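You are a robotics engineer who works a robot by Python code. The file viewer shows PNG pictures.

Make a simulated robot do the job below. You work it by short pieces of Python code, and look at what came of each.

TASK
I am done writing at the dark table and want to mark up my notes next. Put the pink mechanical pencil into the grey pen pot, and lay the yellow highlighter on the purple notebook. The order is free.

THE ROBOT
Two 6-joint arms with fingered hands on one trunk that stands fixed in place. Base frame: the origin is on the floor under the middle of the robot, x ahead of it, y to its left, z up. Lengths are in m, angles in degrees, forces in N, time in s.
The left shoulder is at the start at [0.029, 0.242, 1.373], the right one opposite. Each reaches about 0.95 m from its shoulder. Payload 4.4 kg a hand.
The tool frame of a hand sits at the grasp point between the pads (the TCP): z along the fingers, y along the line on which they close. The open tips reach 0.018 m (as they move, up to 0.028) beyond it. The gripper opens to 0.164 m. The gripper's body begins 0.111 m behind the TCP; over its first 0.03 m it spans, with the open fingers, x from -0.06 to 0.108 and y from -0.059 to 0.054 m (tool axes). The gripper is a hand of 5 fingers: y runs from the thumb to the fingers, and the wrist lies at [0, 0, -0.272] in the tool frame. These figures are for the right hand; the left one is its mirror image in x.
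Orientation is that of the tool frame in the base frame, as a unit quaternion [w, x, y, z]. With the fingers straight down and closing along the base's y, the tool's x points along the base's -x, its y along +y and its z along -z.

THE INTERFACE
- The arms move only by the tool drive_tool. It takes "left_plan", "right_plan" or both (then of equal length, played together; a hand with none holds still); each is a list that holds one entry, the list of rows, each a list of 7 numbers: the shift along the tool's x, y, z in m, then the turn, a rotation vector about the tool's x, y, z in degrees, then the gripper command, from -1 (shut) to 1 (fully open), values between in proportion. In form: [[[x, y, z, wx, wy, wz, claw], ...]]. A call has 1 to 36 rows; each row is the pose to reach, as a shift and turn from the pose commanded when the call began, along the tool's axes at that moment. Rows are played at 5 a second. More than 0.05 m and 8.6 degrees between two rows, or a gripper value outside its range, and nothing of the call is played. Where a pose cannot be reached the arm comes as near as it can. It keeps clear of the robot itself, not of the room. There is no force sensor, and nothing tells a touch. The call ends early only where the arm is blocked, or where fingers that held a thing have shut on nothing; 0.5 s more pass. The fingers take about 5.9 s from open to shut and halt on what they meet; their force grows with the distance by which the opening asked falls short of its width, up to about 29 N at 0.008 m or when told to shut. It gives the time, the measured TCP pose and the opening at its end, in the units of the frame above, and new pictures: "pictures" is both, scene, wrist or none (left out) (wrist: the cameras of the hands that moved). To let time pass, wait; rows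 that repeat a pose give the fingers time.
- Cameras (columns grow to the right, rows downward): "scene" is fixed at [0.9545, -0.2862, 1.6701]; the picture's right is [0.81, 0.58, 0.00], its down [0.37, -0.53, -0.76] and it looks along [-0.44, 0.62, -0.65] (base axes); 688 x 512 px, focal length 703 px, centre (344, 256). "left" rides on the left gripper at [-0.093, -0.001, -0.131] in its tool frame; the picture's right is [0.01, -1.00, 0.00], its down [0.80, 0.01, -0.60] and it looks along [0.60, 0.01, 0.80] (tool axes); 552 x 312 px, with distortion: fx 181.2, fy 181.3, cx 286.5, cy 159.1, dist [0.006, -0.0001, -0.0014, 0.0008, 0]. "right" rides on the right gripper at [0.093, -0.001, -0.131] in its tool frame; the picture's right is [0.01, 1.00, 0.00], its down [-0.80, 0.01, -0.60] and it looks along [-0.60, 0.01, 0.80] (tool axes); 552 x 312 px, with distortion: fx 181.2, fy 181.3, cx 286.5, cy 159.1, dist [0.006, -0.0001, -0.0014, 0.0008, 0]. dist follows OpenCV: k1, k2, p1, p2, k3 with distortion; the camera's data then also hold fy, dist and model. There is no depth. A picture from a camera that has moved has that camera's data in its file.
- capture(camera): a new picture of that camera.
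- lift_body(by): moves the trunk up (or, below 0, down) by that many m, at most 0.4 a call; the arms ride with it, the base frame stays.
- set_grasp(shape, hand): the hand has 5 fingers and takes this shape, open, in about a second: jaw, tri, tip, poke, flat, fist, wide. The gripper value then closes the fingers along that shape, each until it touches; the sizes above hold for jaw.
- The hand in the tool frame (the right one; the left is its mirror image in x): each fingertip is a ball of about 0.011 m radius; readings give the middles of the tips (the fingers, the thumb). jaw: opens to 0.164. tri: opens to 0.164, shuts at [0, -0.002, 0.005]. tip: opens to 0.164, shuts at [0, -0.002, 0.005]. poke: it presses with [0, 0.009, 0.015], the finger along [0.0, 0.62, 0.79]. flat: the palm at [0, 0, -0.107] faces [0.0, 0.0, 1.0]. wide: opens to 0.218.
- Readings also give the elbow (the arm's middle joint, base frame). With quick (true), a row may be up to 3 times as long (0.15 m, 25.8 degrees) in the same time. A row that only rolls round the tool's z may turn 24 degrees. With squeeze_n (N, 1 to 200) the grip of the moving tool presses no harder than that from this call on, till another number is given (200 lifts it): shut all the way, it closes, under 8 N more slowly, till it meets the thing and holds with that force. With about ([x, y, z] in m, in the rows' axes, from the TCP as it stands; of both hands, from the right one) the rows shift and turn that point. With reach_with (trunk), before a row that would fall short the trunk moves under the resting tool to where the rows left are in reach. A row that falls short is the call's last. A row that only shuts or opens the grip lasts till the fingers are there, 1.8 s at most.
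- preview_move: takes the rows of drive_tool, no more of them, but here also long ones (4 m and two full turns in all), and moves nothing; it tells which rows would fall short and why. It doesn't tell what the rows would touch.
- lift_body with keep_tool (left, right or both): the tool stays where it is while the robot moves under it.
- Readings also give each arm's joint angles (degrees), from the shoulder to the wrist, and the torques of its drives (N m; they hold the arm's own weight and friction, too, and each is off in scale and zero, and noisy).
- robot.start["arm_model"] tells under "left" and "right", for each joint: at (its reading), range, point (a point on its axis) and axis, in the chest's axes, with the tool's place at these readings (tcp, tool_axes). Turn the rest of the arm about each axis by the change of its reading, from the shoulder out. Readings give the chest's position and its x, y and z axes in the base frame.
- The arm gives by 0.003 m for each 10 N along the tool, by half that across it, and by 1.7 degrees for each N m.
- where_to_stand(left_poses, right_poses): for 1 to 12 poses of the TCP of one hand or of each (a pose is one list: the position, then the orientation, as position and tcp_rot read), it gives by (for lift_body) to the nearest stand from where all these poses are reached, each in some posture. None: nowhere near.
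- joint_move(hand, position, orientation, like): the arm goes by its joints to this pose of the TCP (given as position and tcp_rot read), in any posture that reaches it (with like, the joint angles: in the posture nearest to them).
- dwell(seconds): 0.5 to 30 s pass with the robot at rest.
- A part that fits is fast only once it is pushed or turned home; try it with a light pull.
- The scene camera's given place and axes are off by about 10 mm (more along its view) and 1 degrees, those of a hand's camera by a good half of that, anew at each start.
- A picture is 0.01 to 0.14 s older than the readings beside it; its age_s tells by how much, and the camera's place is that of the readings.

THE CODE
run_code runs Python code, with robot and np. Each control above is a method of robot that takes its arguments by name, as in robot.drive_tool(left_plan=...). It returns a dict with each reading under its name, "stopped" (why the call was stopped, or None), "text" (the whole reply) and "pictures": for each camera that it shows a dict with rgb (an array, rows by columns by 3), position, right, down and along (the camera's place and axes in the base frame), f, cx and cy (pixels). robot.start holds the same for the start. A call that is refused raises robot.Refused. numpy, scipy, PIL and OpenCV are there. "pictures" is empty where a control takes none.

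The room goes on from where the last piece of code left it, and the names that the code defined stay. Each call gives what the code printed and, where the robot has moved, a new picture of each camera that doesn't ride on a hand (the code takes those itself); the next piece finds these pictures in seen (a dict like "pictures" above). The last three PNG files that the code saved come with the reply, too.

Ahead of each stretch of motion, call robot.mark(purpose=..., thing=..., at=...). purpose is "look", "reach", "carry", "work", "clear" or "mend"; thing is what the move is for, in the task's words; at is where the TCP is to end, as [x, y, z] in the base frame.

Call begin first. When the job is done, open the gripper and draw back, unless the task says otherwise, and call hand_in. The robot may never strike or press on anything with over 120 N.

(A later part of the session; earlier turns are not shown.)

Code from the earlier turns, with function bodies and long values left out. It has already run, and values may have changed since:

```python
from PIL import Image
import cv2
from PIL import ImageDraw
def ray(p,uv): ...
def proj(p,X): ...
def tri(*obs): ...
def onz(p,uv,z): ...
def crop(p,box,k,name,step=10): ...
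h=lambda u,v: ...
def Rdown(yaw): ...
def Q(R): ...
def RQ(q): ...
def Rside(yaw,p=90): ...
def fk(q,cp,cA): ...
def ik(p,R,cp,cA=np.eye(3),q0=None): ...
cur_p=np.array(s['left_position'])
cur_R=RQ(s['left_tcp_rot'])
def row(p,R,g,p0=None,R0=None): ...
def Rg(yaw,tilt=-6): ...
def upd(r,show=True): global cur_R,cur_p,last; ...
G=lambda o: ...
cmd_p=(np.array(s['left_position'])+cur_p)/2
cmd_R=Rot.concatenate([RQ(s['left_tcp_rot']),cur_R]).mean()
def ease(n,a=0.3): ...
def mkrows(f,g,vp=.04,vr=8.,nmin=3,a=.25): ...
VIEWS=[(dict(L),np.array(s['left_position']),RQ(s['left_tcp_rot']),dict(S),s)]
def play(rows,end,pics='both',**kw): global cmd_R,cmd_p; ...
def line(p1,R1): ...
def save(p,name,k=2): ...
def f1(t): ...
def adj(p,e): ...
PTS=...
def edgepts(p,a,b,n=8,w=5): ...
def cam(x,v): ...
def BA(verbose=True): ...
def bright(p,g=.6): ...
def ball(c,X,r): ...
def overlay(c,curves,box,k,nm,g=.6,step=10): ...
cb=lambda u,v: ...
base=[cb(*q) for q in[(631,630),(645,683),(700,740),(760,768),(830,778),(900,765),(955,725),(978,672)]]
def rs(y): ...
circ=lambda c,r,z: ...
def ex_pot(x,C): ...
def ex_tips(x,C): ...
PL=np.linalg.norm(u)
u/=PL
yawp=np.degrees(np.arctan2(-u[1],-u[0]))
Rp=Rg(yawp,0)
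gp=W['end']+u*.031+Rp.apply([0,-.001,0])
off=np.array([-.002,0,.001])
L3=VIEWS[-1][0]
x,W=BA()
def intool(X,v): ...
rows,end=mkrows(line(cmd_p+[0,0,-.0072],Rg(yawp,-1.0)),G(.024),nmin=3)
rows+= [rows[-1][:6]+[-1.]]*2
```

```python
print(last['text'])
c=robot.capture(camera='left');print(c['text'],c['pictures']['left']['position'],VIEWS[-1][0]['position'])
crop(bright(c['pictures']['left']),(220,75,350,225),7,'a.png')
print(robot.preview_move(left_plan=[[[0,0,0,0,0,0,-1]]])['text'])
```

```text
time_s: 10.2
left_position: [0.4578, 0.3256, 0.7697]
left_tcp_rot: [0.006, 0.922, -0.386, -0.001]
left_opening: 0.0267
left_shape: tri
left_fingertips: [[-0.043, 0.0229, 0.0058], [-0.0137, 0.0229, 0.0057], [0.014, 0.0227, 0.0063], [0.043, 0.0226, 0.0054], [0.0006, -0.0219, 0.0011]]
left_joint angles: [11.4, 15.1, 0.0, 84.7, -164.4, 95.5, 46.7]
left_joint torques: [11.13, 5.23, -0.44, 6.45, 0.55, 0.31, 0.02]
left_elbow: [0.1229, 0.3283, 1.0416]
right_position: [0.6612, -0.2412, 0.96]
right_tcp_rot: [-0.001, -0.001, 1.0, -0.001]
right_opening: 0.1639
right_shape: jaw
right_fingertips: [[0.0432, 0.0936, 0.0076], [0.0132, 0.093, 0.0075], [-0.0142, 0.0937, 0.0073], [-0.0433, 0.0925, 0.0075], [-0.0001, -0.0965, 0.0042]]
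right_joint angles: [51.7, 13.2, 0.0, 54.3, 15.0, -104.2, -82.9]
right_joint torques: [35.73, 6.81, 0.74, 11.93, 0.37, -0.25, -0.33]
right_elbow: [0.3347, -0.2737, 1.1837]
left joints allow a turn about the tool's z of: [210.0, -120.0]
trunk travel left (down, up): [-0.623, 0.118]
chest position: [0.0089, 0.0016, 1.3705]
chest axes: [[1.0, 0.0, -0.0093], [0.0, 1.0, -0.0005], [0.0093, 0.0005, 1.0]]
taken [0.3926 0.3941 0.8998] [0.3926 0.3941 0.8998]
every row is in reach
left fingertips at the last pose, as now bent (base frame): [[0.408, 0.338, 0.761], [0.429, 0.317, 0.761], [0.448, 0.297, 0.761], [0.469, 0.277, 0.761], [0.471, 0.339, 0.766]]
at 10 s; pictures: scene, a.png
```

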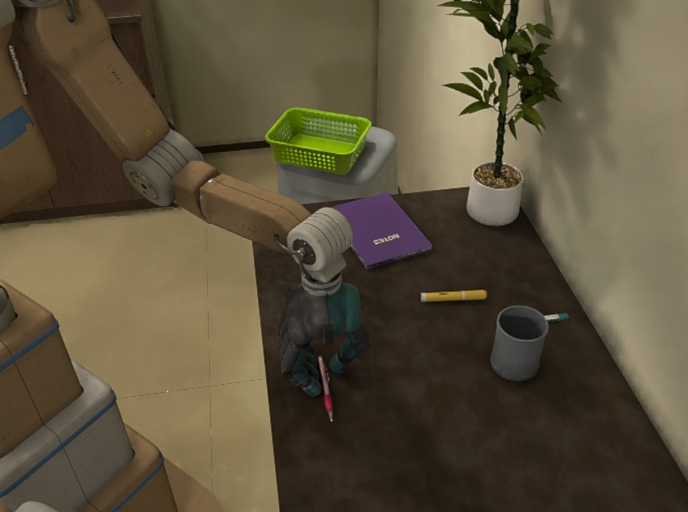

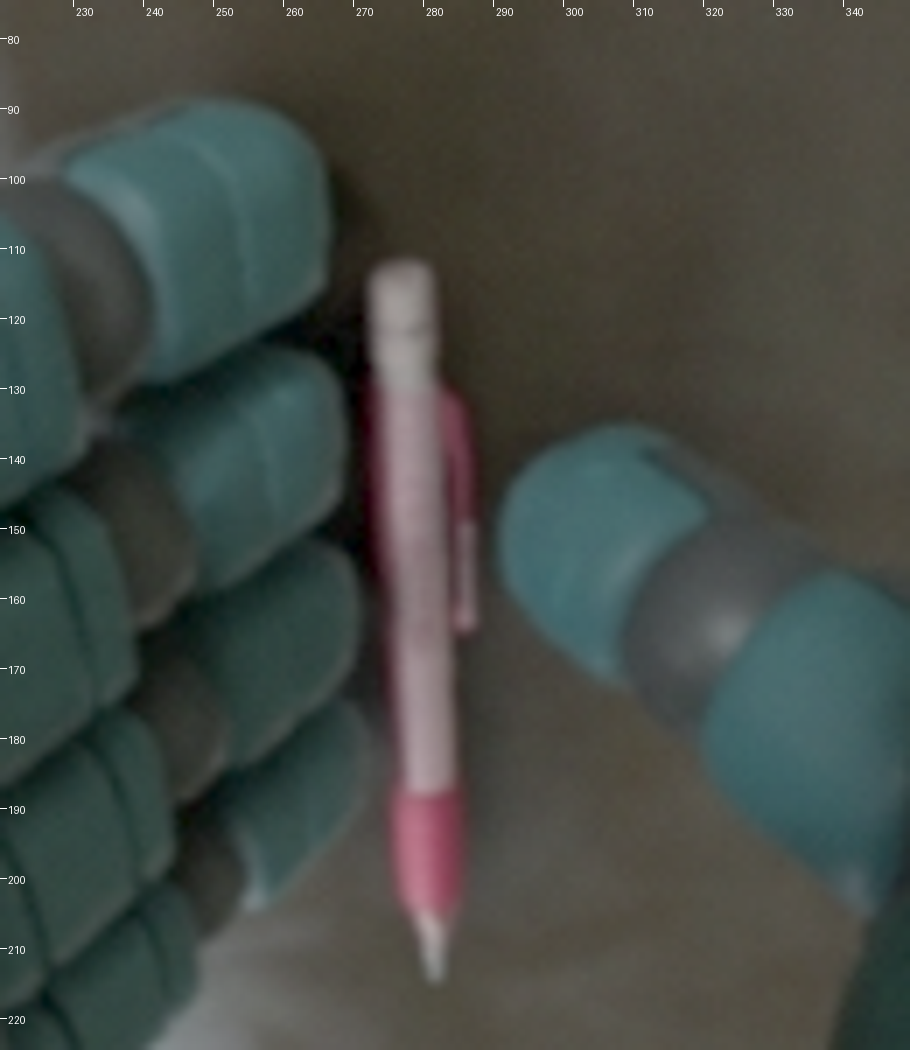

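```python
end=(cmd_p+[0,0,.0012],cmd_R)
rw=row(end[0],end[1],-1,cmd_p,cmd_R)
r=play([rw]*4,end,squeeze_n=16)
crop(bright(VIEWS[-1][0]),(220,75,350,225),7,'a.png');crop(bright(VIEWS[-1][3]),(270,310,390,430),8,'b.png')
```

```text
stopped stopped in row 3 (left hand): the held thing left the tool; the commanded pose is now the measured one t 11.0
  left_position [0.4556, 0.3227, 0.769]
  left_tcp_rot [0.009, 0.923, -0.385, -0.002]
  left_opening 0.0177
  left_fingertips [[-0.0427, 0.0185, 0.0045], [-0.0138, 0.018, 0.0047], [0.0143, 0.0183, 0.0048], [0.0432, 0.0175, 0.0046], [-0.0003, -0.0131, -0.0009]]
  left_joint angles [11.3, 15.0, 0.0, 84.9, -164.1, 95.8, 46.7]
  left_joint torques [14.82, 6.82, -0.35, 7.57, 0.15, 0.14, 0.04]
  chest position [0.0092, 0.0018, 1.3705]
  tips base [[0.4124, 0.34, 0.7647], [0.4331, 0.3198, 0.7646], [0.4526, 0.2996, 0.7646], [0.4735, 0.2796, 0.7649], [0.4647, 0.3321, 0.7697]]
  err [-0.0015 -0.0014  0.0028] [-0.16 -0.1  -0.13]
time_s: 11.0
left_position: [0.4556, 0.3227, 0.769]
left_tcp_rot: [0.009, 0.923, -0.385, -0.002]
left_opening: 0.0177
left_shape: tri
left_fingertips: [[-0.0427, 0.0185, 0.0045], [-0.0138, 0.018, 0.0047], [0.0143, 0.0183, 0.0048], [0.0432, 0.0175, 0.0046], [-0.0003, -0.0131, -0.0009]]
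left_joint angles: [11.3, 15.0, 0.0, 84.9, -164.1, 95.8, 46.7]
left_joint torques: [14.82, 6.82, -0.35, 7.57, 0.15, 0.14, 0.04]
left_elbow: [0.1259, 0.3274, 1.0433]
right_position: [0.661, -0.2411, 0.96]
right_tcp_rot: [-0.002, -0.001, 1.0, -0.001]
right_opening: 0.1639
right_shape: jaw
right_fingertips: [[0.0432, 0.0936, 0.0076], [0.0132, 0.093, 0.0075], [-0.0142, 0.0937, 0.0073], [-0.0433, 0.0925, 0.0075], [-0.0001, -0.0965, 0.0042]]
right_joint angles: [51.6, 13.2, 0.0, 54.4, 15.0, -104.3, -82.9]
right_joint torques: [35.56, 6.61, 0.43, 11.45, 0.33, -0.07, -0.27]
right_elbow: [0.3326, -0.2729, 1.1866]
left joints allow a turn about the tool's z of: [210.0, -120.0]
trunk travel left (down, up): [-0.623, 0.118]
chest position: [0.0092, 0.0018, 1.3705]
chest axes: [[1.0, 0.0, -0.0095], [0.0, 1.0, -0.0006], [0.0095, 0.0006, 1.0]]
stopped in row 3 (left hand): the held thing left the tool; the commanded pose is now the measured one
at 11 s; pictures: scene, a.png, b.png
```

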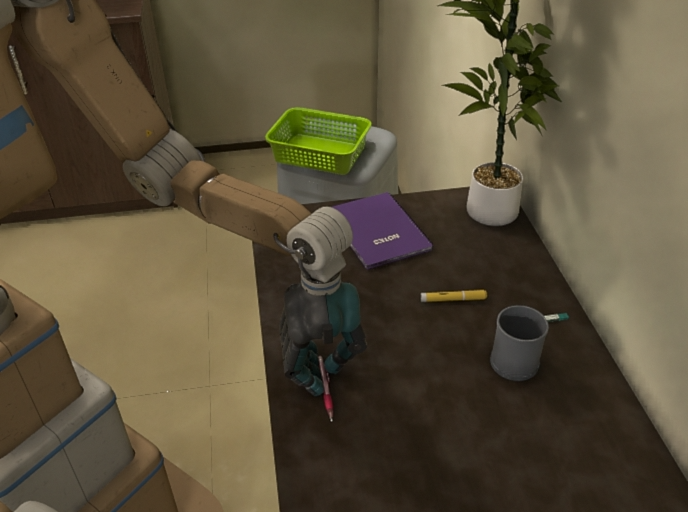

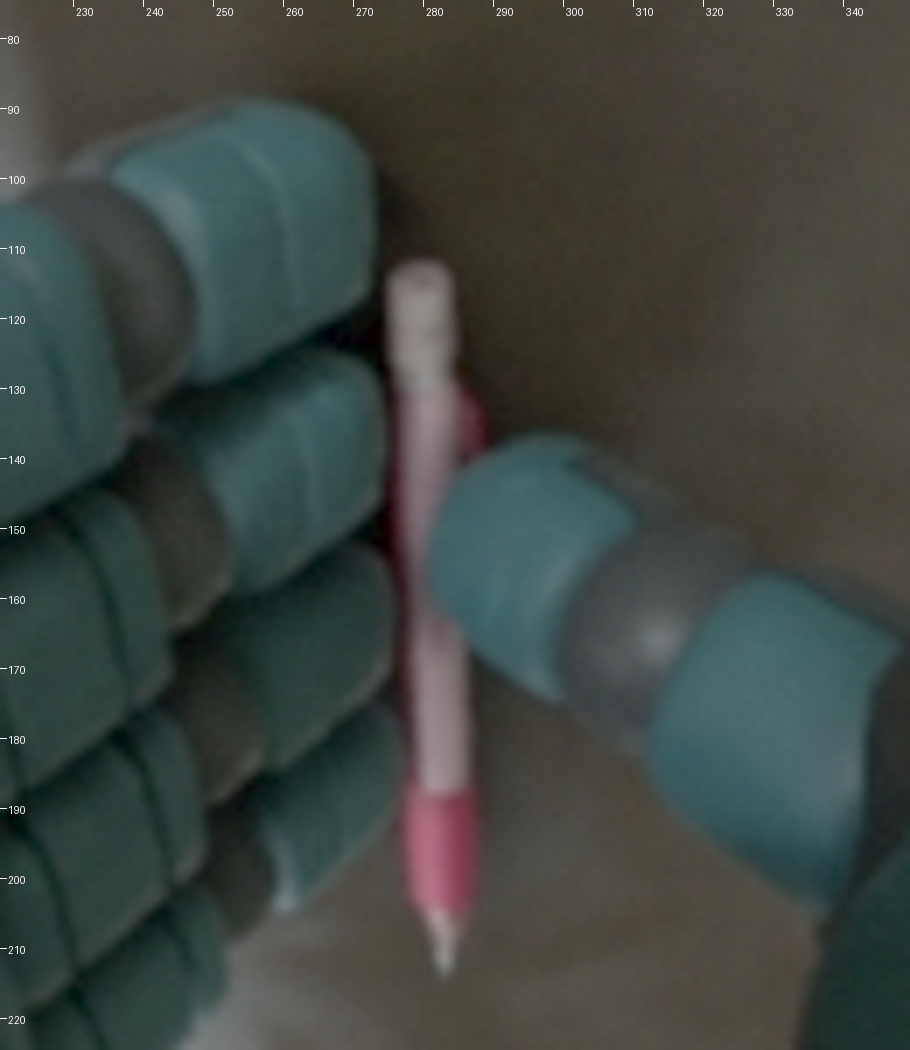

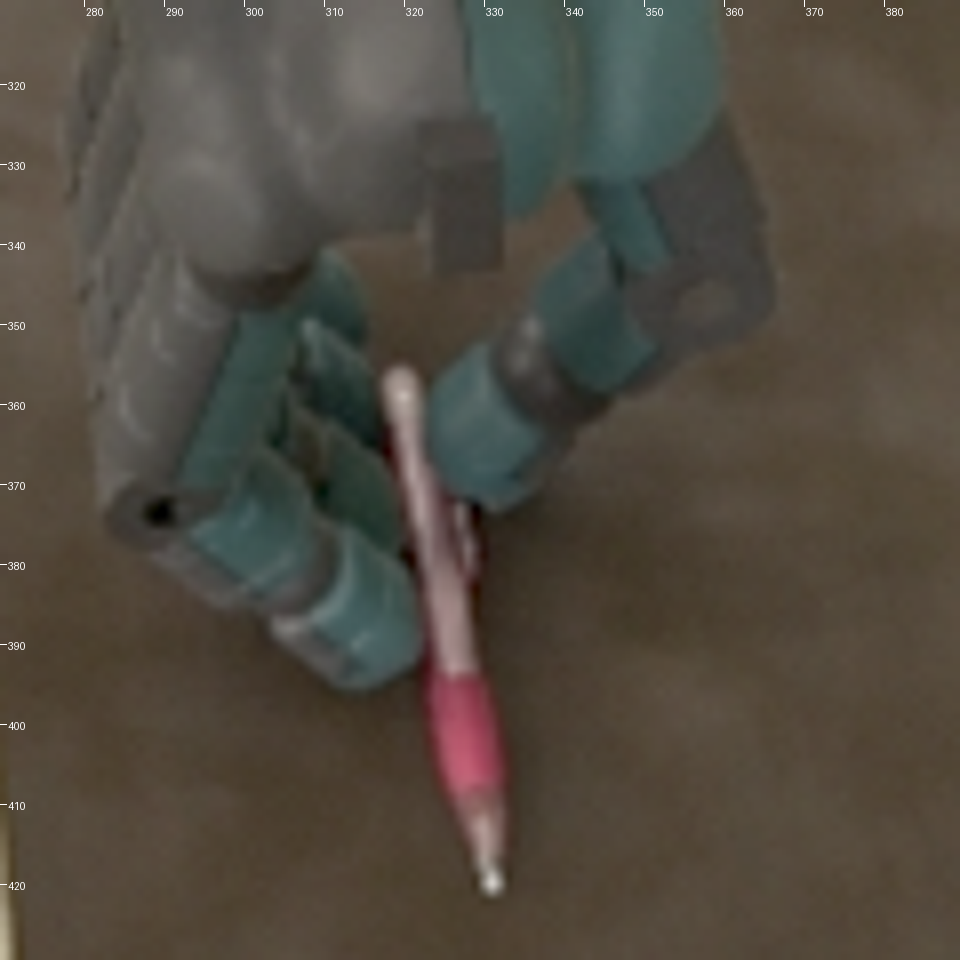

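```python
cmd_p,cmd_R=cur_p.copy(),cur_R
robot.mark(purpose='mend',thing='pink mechanical pencil',at=[0.456,0.323,0.771])
end=(cmd_p+[0,0,.0012],cmd_R)
rw=row(end[0],end[1],G(.021),cmd_p,cmd_R)
r=play([rw]*2,end,squeeze_n=200)
crop(bright(VIEWS[-1][0]),(220,75,350,225),7,'a.png');crop(bright(VIEWS[-1][3]),(270,310,390,430),8,'b.png')
```

```text
stopped None t 12.6
  left_position [0.4552, 0.3239, 0.7693]
  left_tcp_rot [0.009, 0.923, -0.385, -0.002]
  left_opening 0.0097
  left_fingertips [[-0.043, 0.0168, 0.0071], [-0.0133, 0.0167, 0.0074], [0.0136, 0.0164, 0.0078], [0.0428, 0.0177, 0.0063], [-0.0002, -0.0166, 0.0033]]
  left_joint angles [11.2, 15.1, 0.0, 85.2, -164.0, 96.0, 46.8]
  left_joint torques [13.73, 7.14, -0.41, 7.36, 0.03, -0.02, 0.04]
  chest position [0.009, 0.0016, 1.3705]
  tips base [[0.4129, 0.3425, 0.7624], [0.4339, 0.3215, 0.7622], [0.453, 0.3026, 0.7618], [0.4727, 0.2809, 0.7635], [0.4668, 0.3357, 0.7657]]
  err [-0.0004  0.0012 -0.0009] [0. 0. 0.]
at 13 s; pictures: scene, a.png, b.png
```

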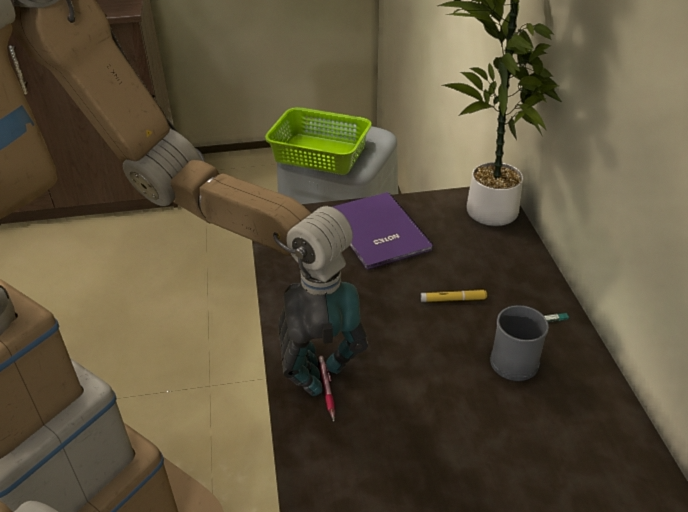

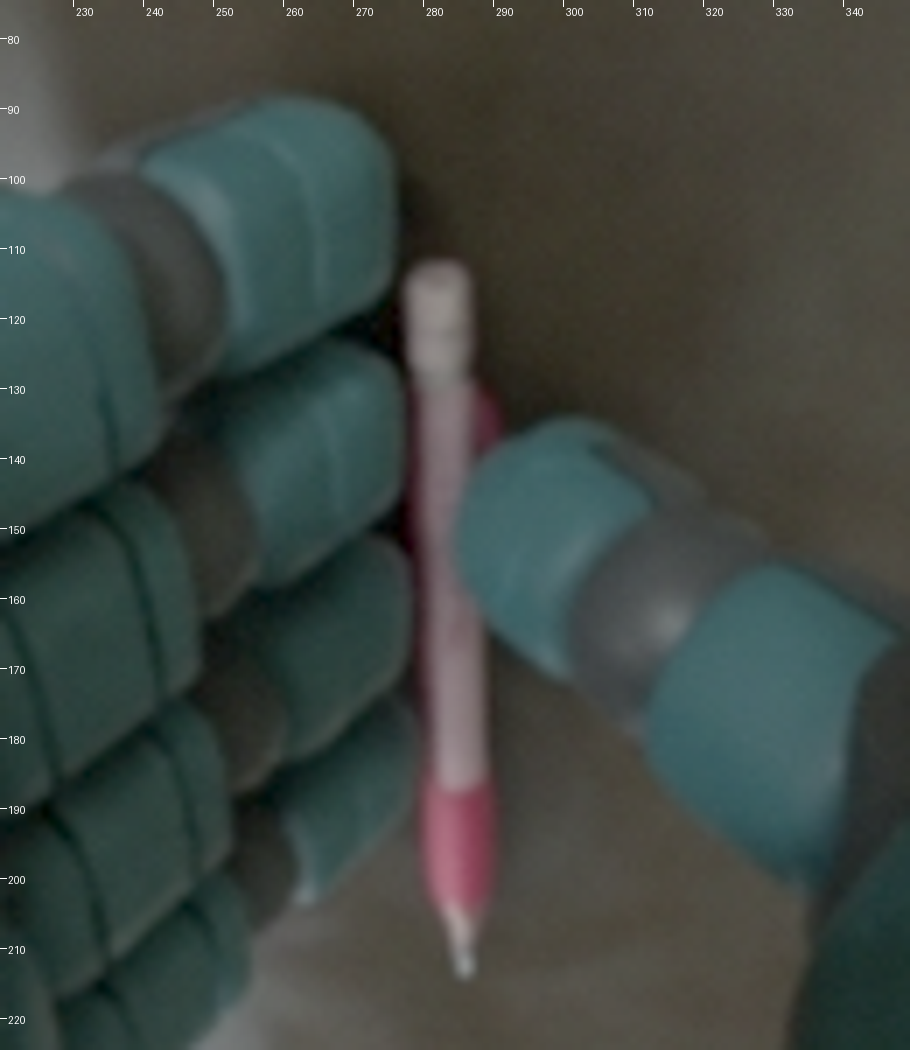

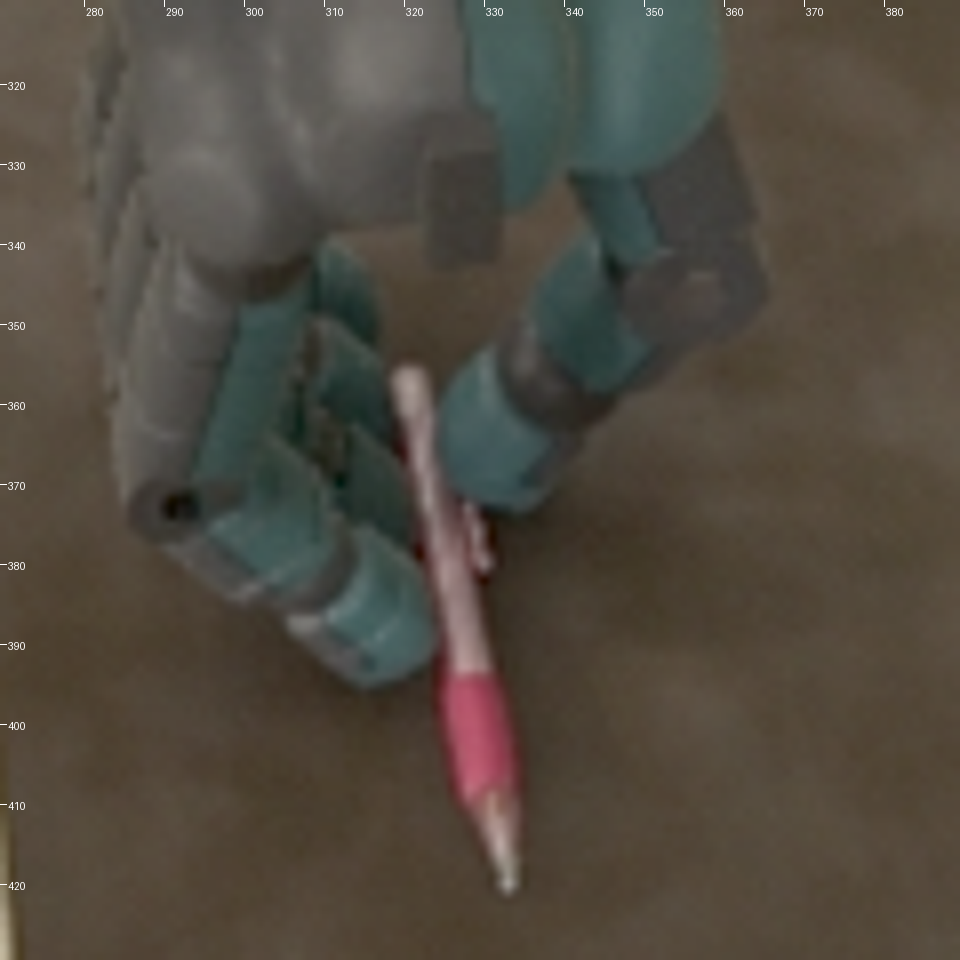

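```python
import time
time.sleep(1)
c=robot.capture(camera='left');print(c['pictures']['left']['position'],VIEWS[-1][0]['position'])
crop(bright(c['pictures']['left']),(220,75,350,225),7,'a.png')
c=robot.capture(camera='scene');crop(bright(c['pictures']['scene']),(270,310,390,430),8,'b.png')
print(robot.preview_move(left_plan=[[[0,0,0,0,0,0,-1]]])['text'])
```

```text
[0.3916 0.3925 0.9009] [0.3916 0.3924 0.9009]
every row is in reach
left fingertips at the last pose, as now bent (base frame): [[0.411, 0.341, 0.763], [0.431, 0.321, 0.763], [0.451, 0.301, 0.763], [0.472, 0.28, 0.763], [0.47, 0.339, 0.766]]
at 13 s; pictures: scene, a.png, b.png
```

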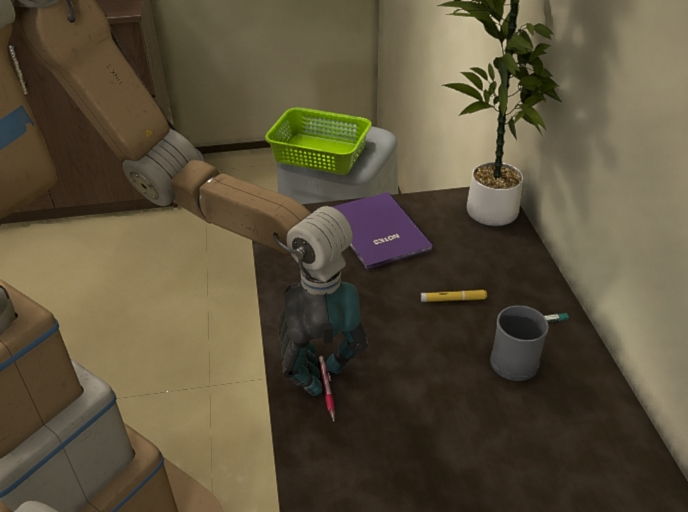

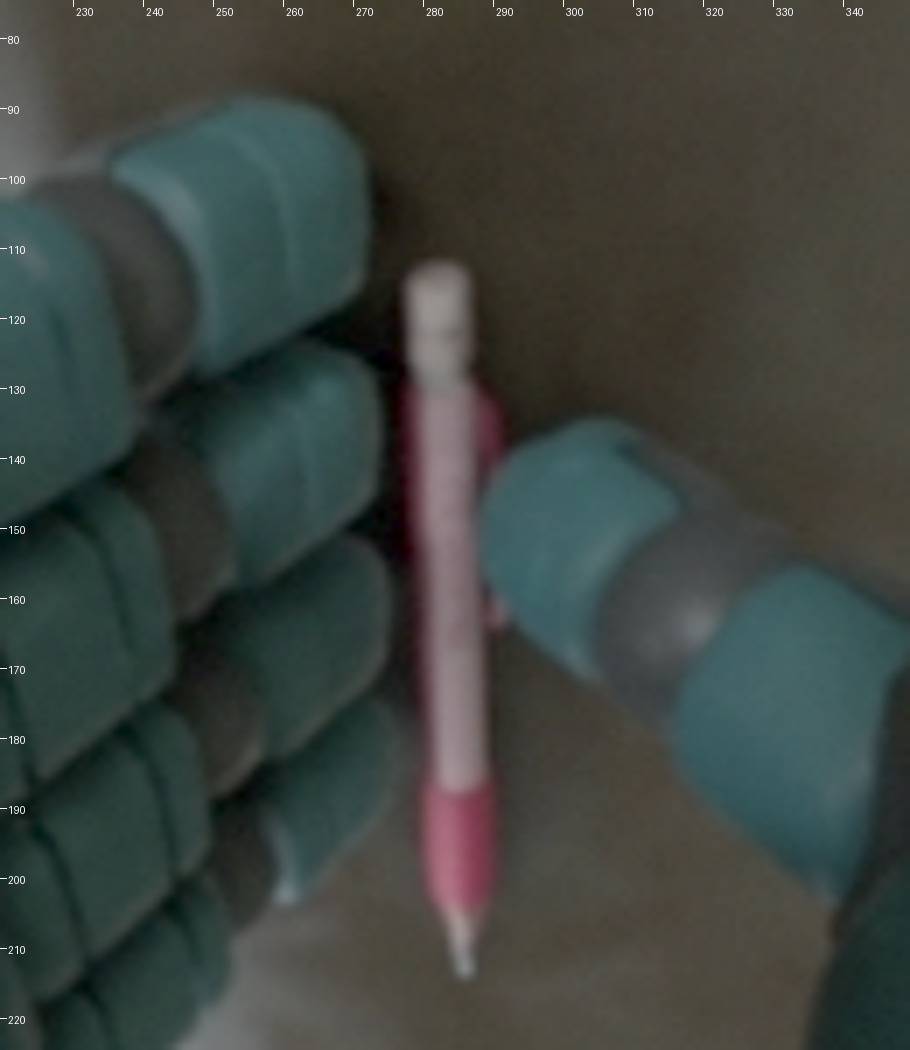

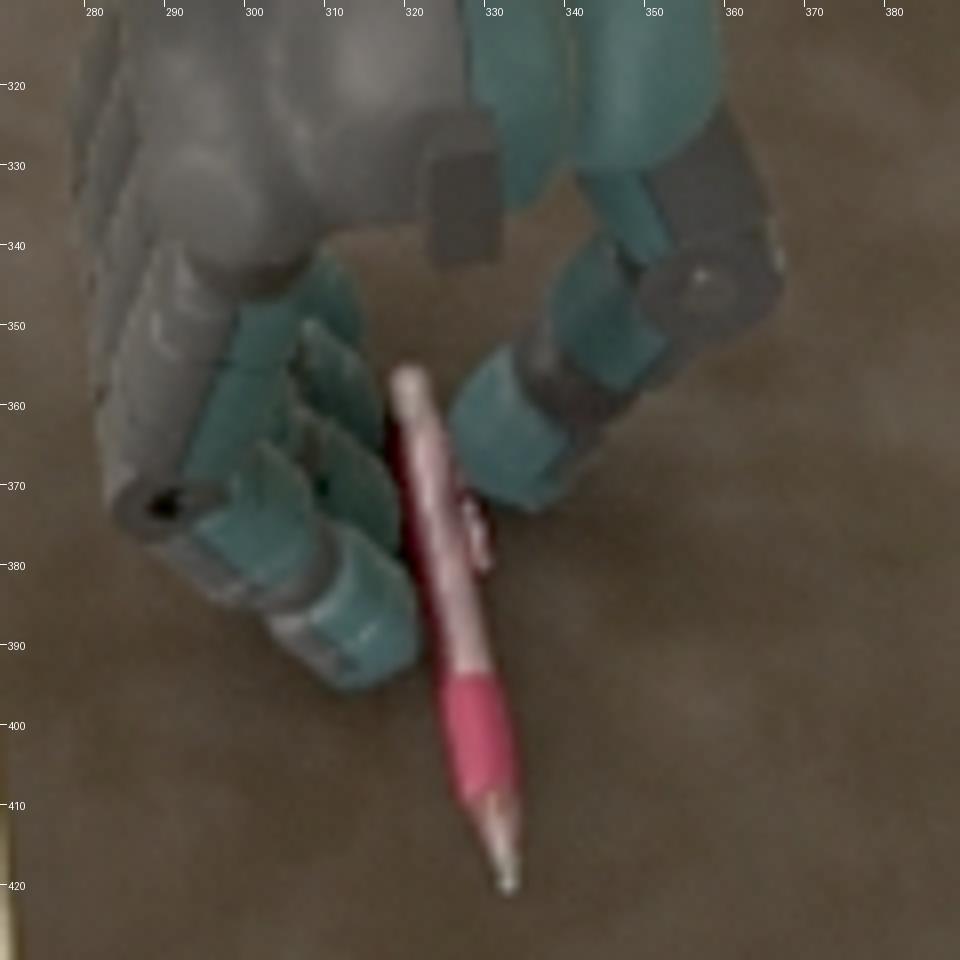

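```python
robot.mark(purpose='reach',thing='pink mechanical pencil',at=[0.456,0.323,0.770])
r=play([[0,0,0,0,0,0,-1.]]*4,(cmd_p,cmd_R),squeeze_n=12)
time.sleep(1)
c=robot.capture(camera='left');crop(bright(c['pictures']['left']),(220,75,350,225),7,'a.png')
c=robot.capture(camera='scene');crop(bright(c['pictures']['scene']),(270,310,390,430),8,'b.png')
print(robot.preview_move(left_plan=[[[0,0,0,0,0,0,-1]]])['text'])
```

```text
stopped None t 14.5
  left_position [0.4554, 0.3239, 0.7698]
  left_tcp_rot [0.009, 0.923, -0.385, -0.002]
  left_opening 0.0003
  left_fingertips [[-0.0433, 0.0056, 0.0061], [-0.0141, 0.0059, 0.0058], [0.0137, 0.0056, 0.0064], [0.0424, 0.0063, 0.0061], [0.0001, -0.0151, 0.0031]]
  left_joint angles [11.2, 15.2, 0.0, 85.2, -164.0, 96.0, 46.8]
  left_joint torques [12.62, 6.33, -0.48, 7.25, 0.18, 0.2, 0.05]
  chest position [0.009, 0.0016, 1.3705]
  tips base [[0.4209, 0.3506, 0.7637], [0.4412, 0.3297, 0.7641], [0.461, 0.3101, 0.7635], [0.4807, 0.2892, 0.764], [0.4662, 0.3344, 0.7664]]
  err [-0.0002  0.0012 -0.0004] [0. 0. 0.]
every row is in reach
left fingertips at the last pose, as now bent (base frame): [[0.421, 0.351, 0.764], [0.441, 0.33, 0.764], [0.461, 0.31, 0.764], [0.481, 0.29, 0.764], [0.466, 0.335, 0.766]]
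at 15 s; pictures: scene, a.png, b.png
```

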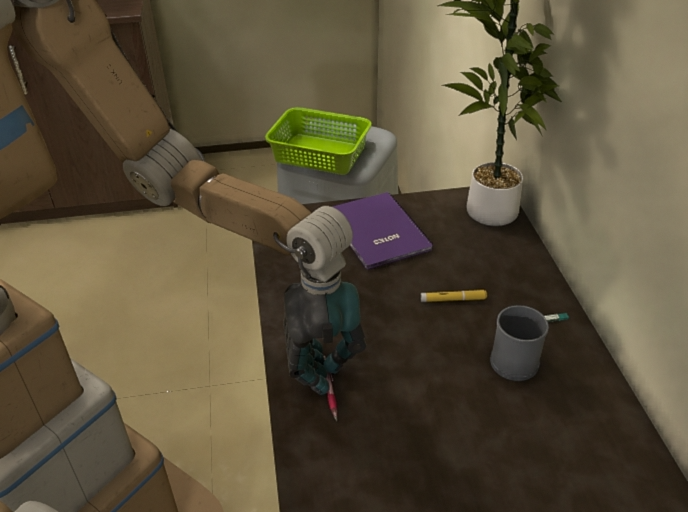

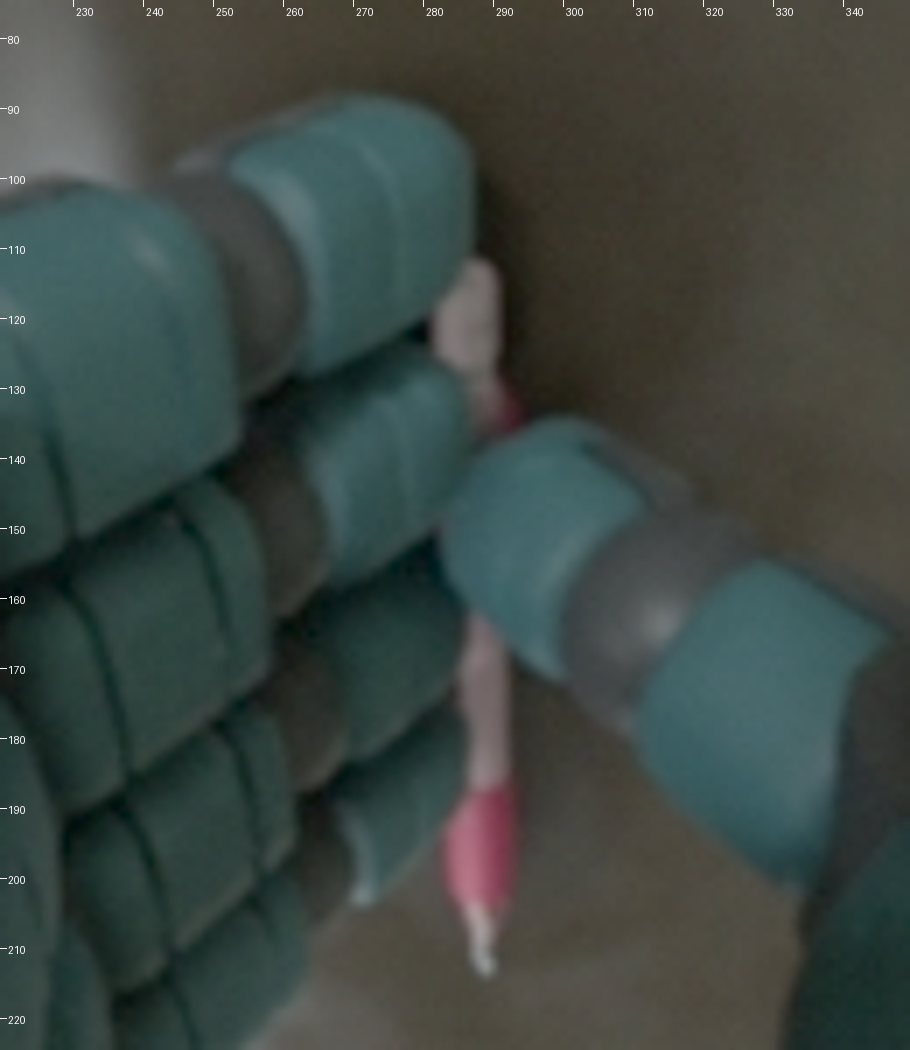

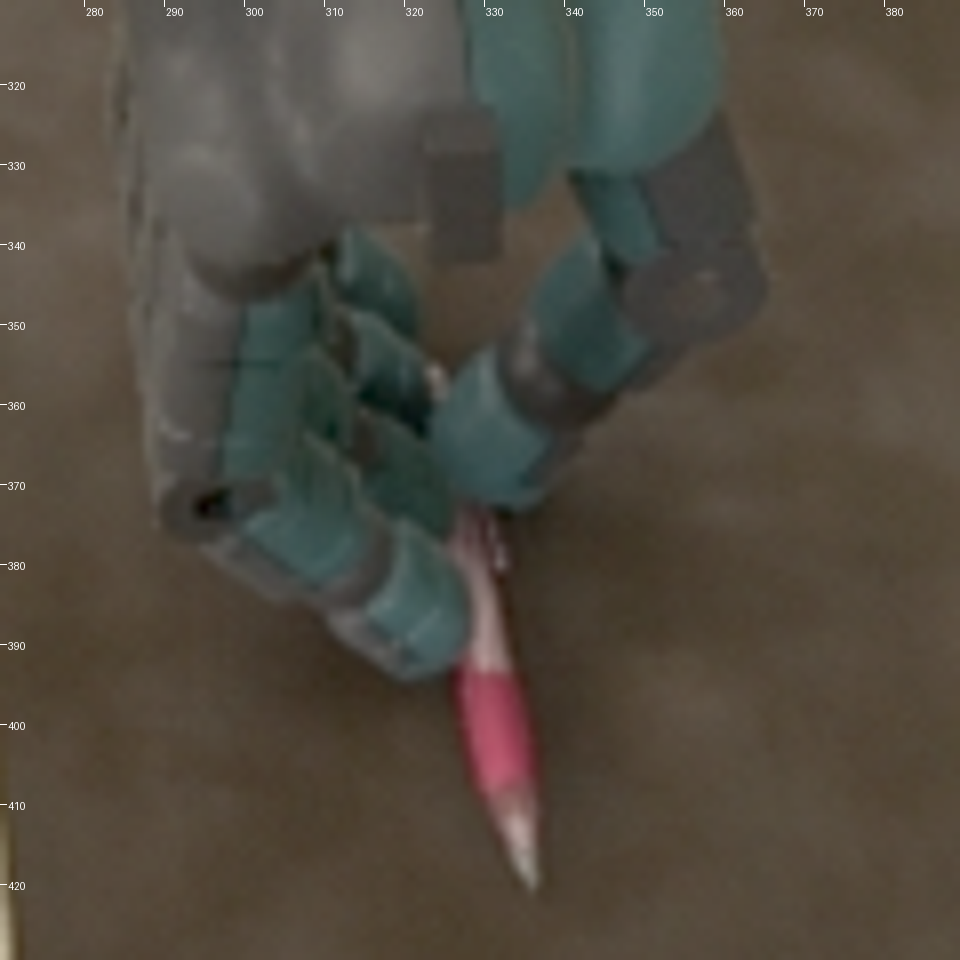

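```python
from scipy.ndimage import gaussian_filter
def enh(p,box,k,lo=15,hi=110):
    a=p['rgb'][box[1]:box[3],box[0]:box[2]].astype(np.float32)
    a=a+1.0*(a-gaussian_filter(a,(1.2,1.2,0)))
    a=cv2.resize(a,None,fx=k,fy=k,interpolation=cv2.INTER_LANCZOS4)
    return Image.fromarray((np.clip((a-lo)/(hi-lo),0,1)**.8*255).astype(np.uint8))
Sc=cam(x,'S');print(len(VIEWS))
def show(i,box,k,balls=True):
    im=enh(VIEWS[i][3],box,k);d=ImageDraw.Draw(im)
    tips=VIEWS[i][2].apply(VIEWS[i][4]['left_fingertips'])+VIEWS[i][1]
    if balls:
        for t,r_ in list(zip(tips,[.0113]*4+[.0145]))[3:]:
            for X in ball(Sc,t,r_)+[t]:
                a,b=(proj(Sc,X)-box[:2]+.5)*k;d.ellipse([a-1,b-1,a+1,b+1],fill='red')
    return im
show(3,(275,325,375,402),14).save('a.png');show(2,(278,295,385,370),13).save('b.png');show(1,(295,205,415,290),12).save('c.png')
```

```text
8
at 15 s; pictures: a.png, b.png, c.png
```

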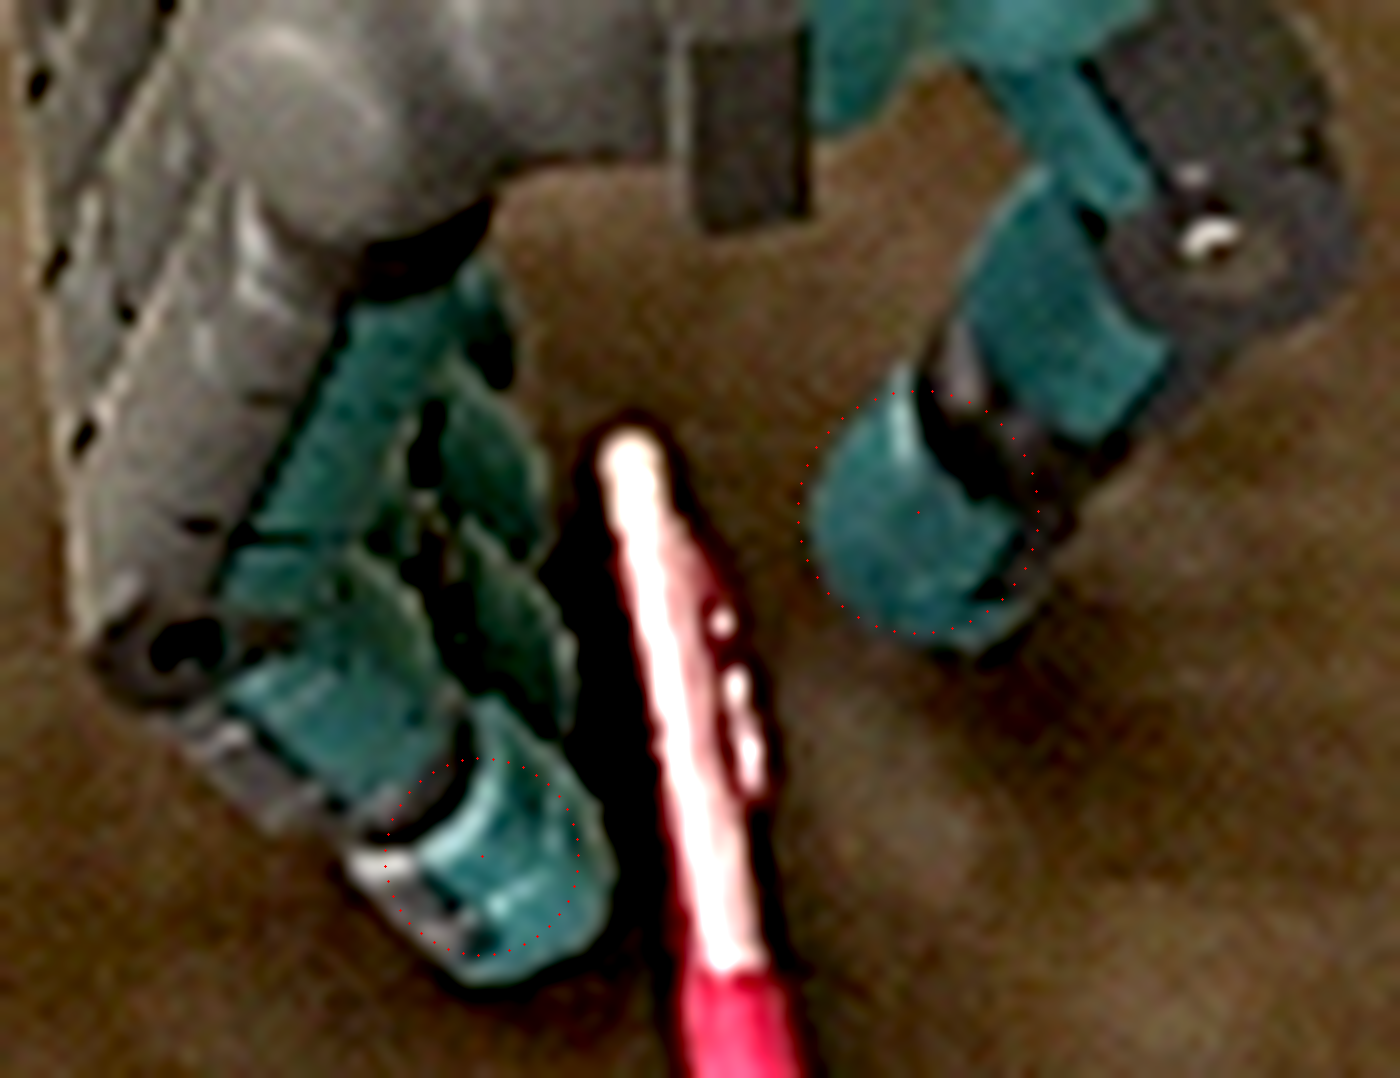

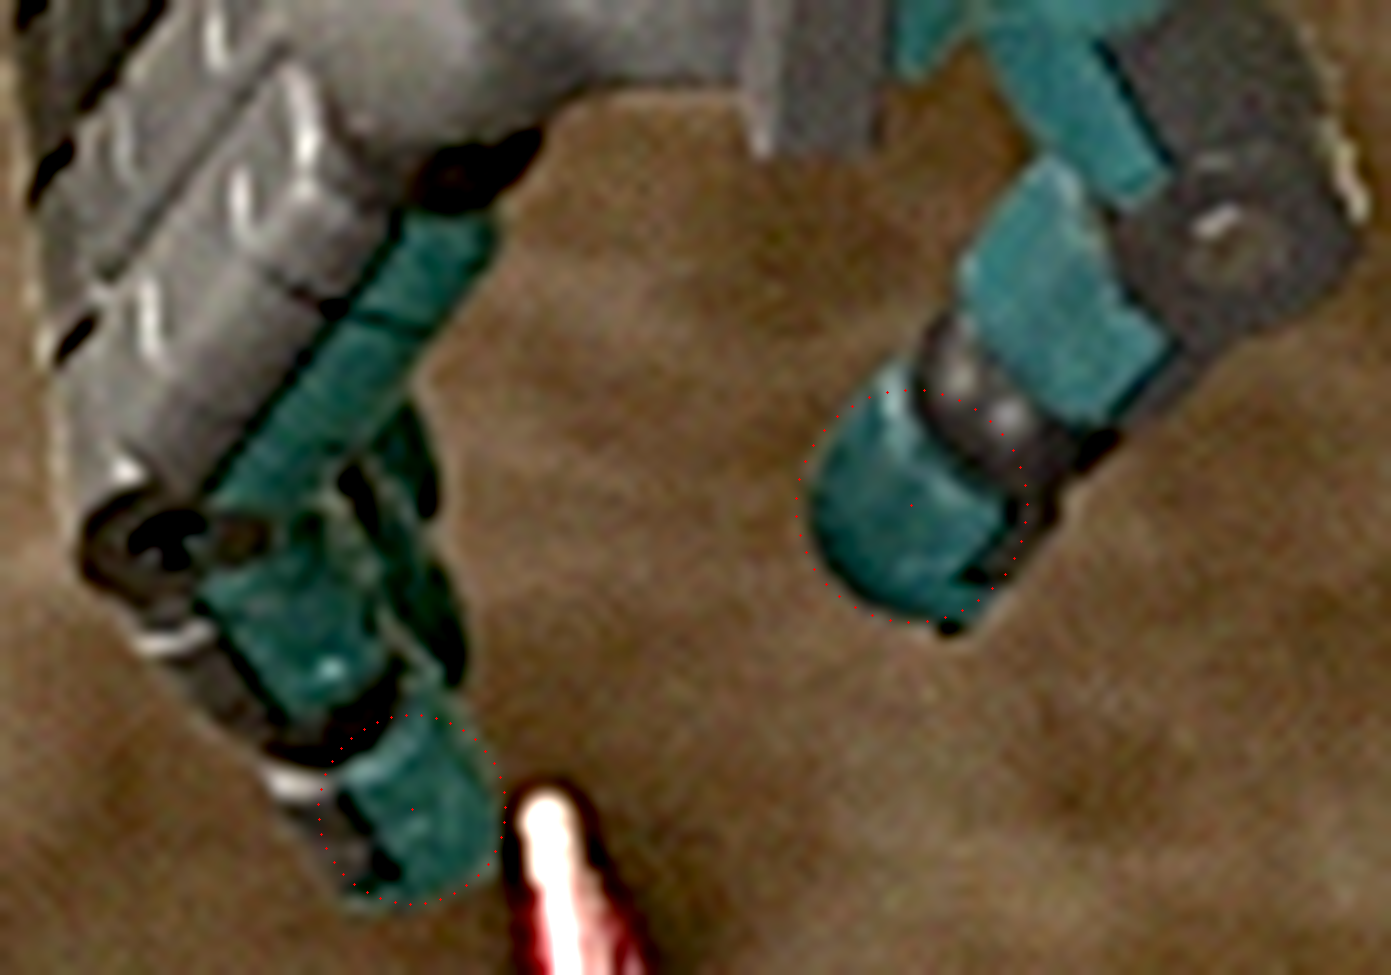

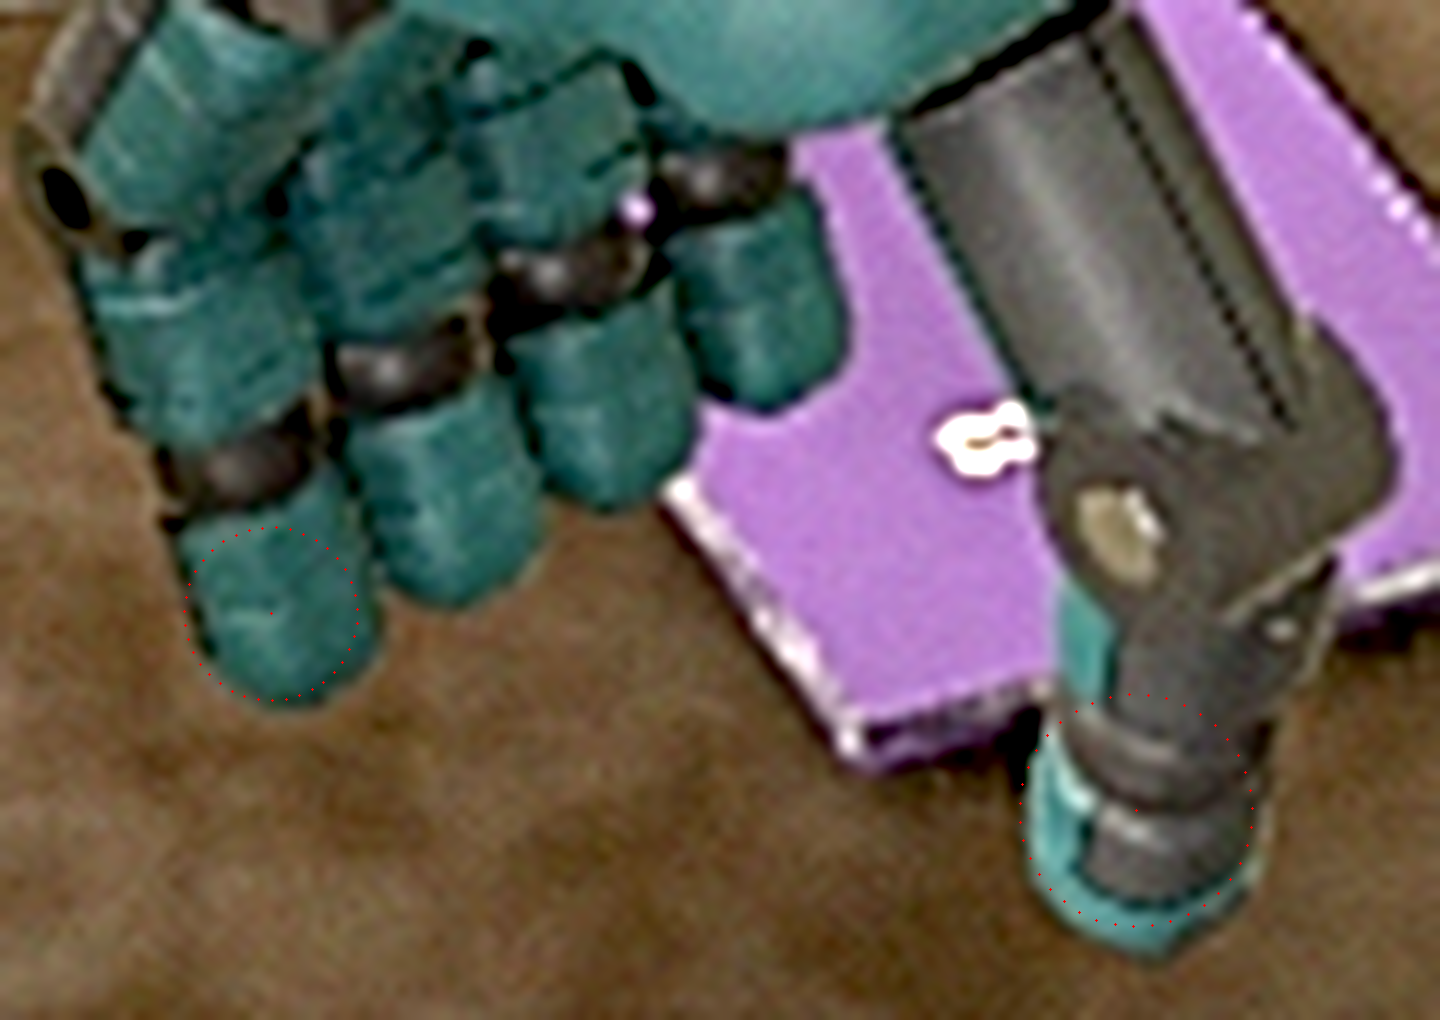

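```python
robot.mark(purpose='carry',thing='pink mechanical pencil',at=[0.456,0.326,0.785])
rows,end=mkrows(line(cmd_p+[0,.002,.014],cmd_R),-1,nmin=5)
r=play(rows,end)
c=robot.capture(camera='left');crop(bright(c['pictures']['left']),(220,75,350,225),7,'a.png')
c=robot.capture(camera='scene');crop(bright(c['pictures']['scene']),(270,310,390,430),8,'b.png')
```

```text
stopped None t 16.0
  left_position [0.4566, 0.3252, 0.7853]
  left_tcp_rot [0.009, 0.923, -0.385, -0.002]
  left_opening 0.0003
  left_fingertips [[-0.0433, 0.0056, 0.0061], [-0.0141, 0.0059, 0.0058], [0.0137, 0.0056, 0.0064], [0.0424, 0.0063, 0.0061], [-0.0001, -0.0113, 0.0015]]
  left_joint angles [11.5, 15.9, 0.0, 87.2, -163.2, 98.2, 47.4]
  left_joint torques [14.46, 6.93, -0.35, 7.81, 0.02, 0.1, 0.04]
  chest position [0.0093, 0.0018, 1.3705]
  tips base [[0.4221, 0.3519, 0.7792], [0.4424, 0.331, 0.7796], [0.4622, 0.3114, 0.779], [0.4819, 0.2905, 0.7795], [0.4645, 0.3332, 0.7836]]
  err [0.001  0.0005 0.0011] [-0. -0.  0.]
at 16 s; pictures: scene, a.png, b.png
```

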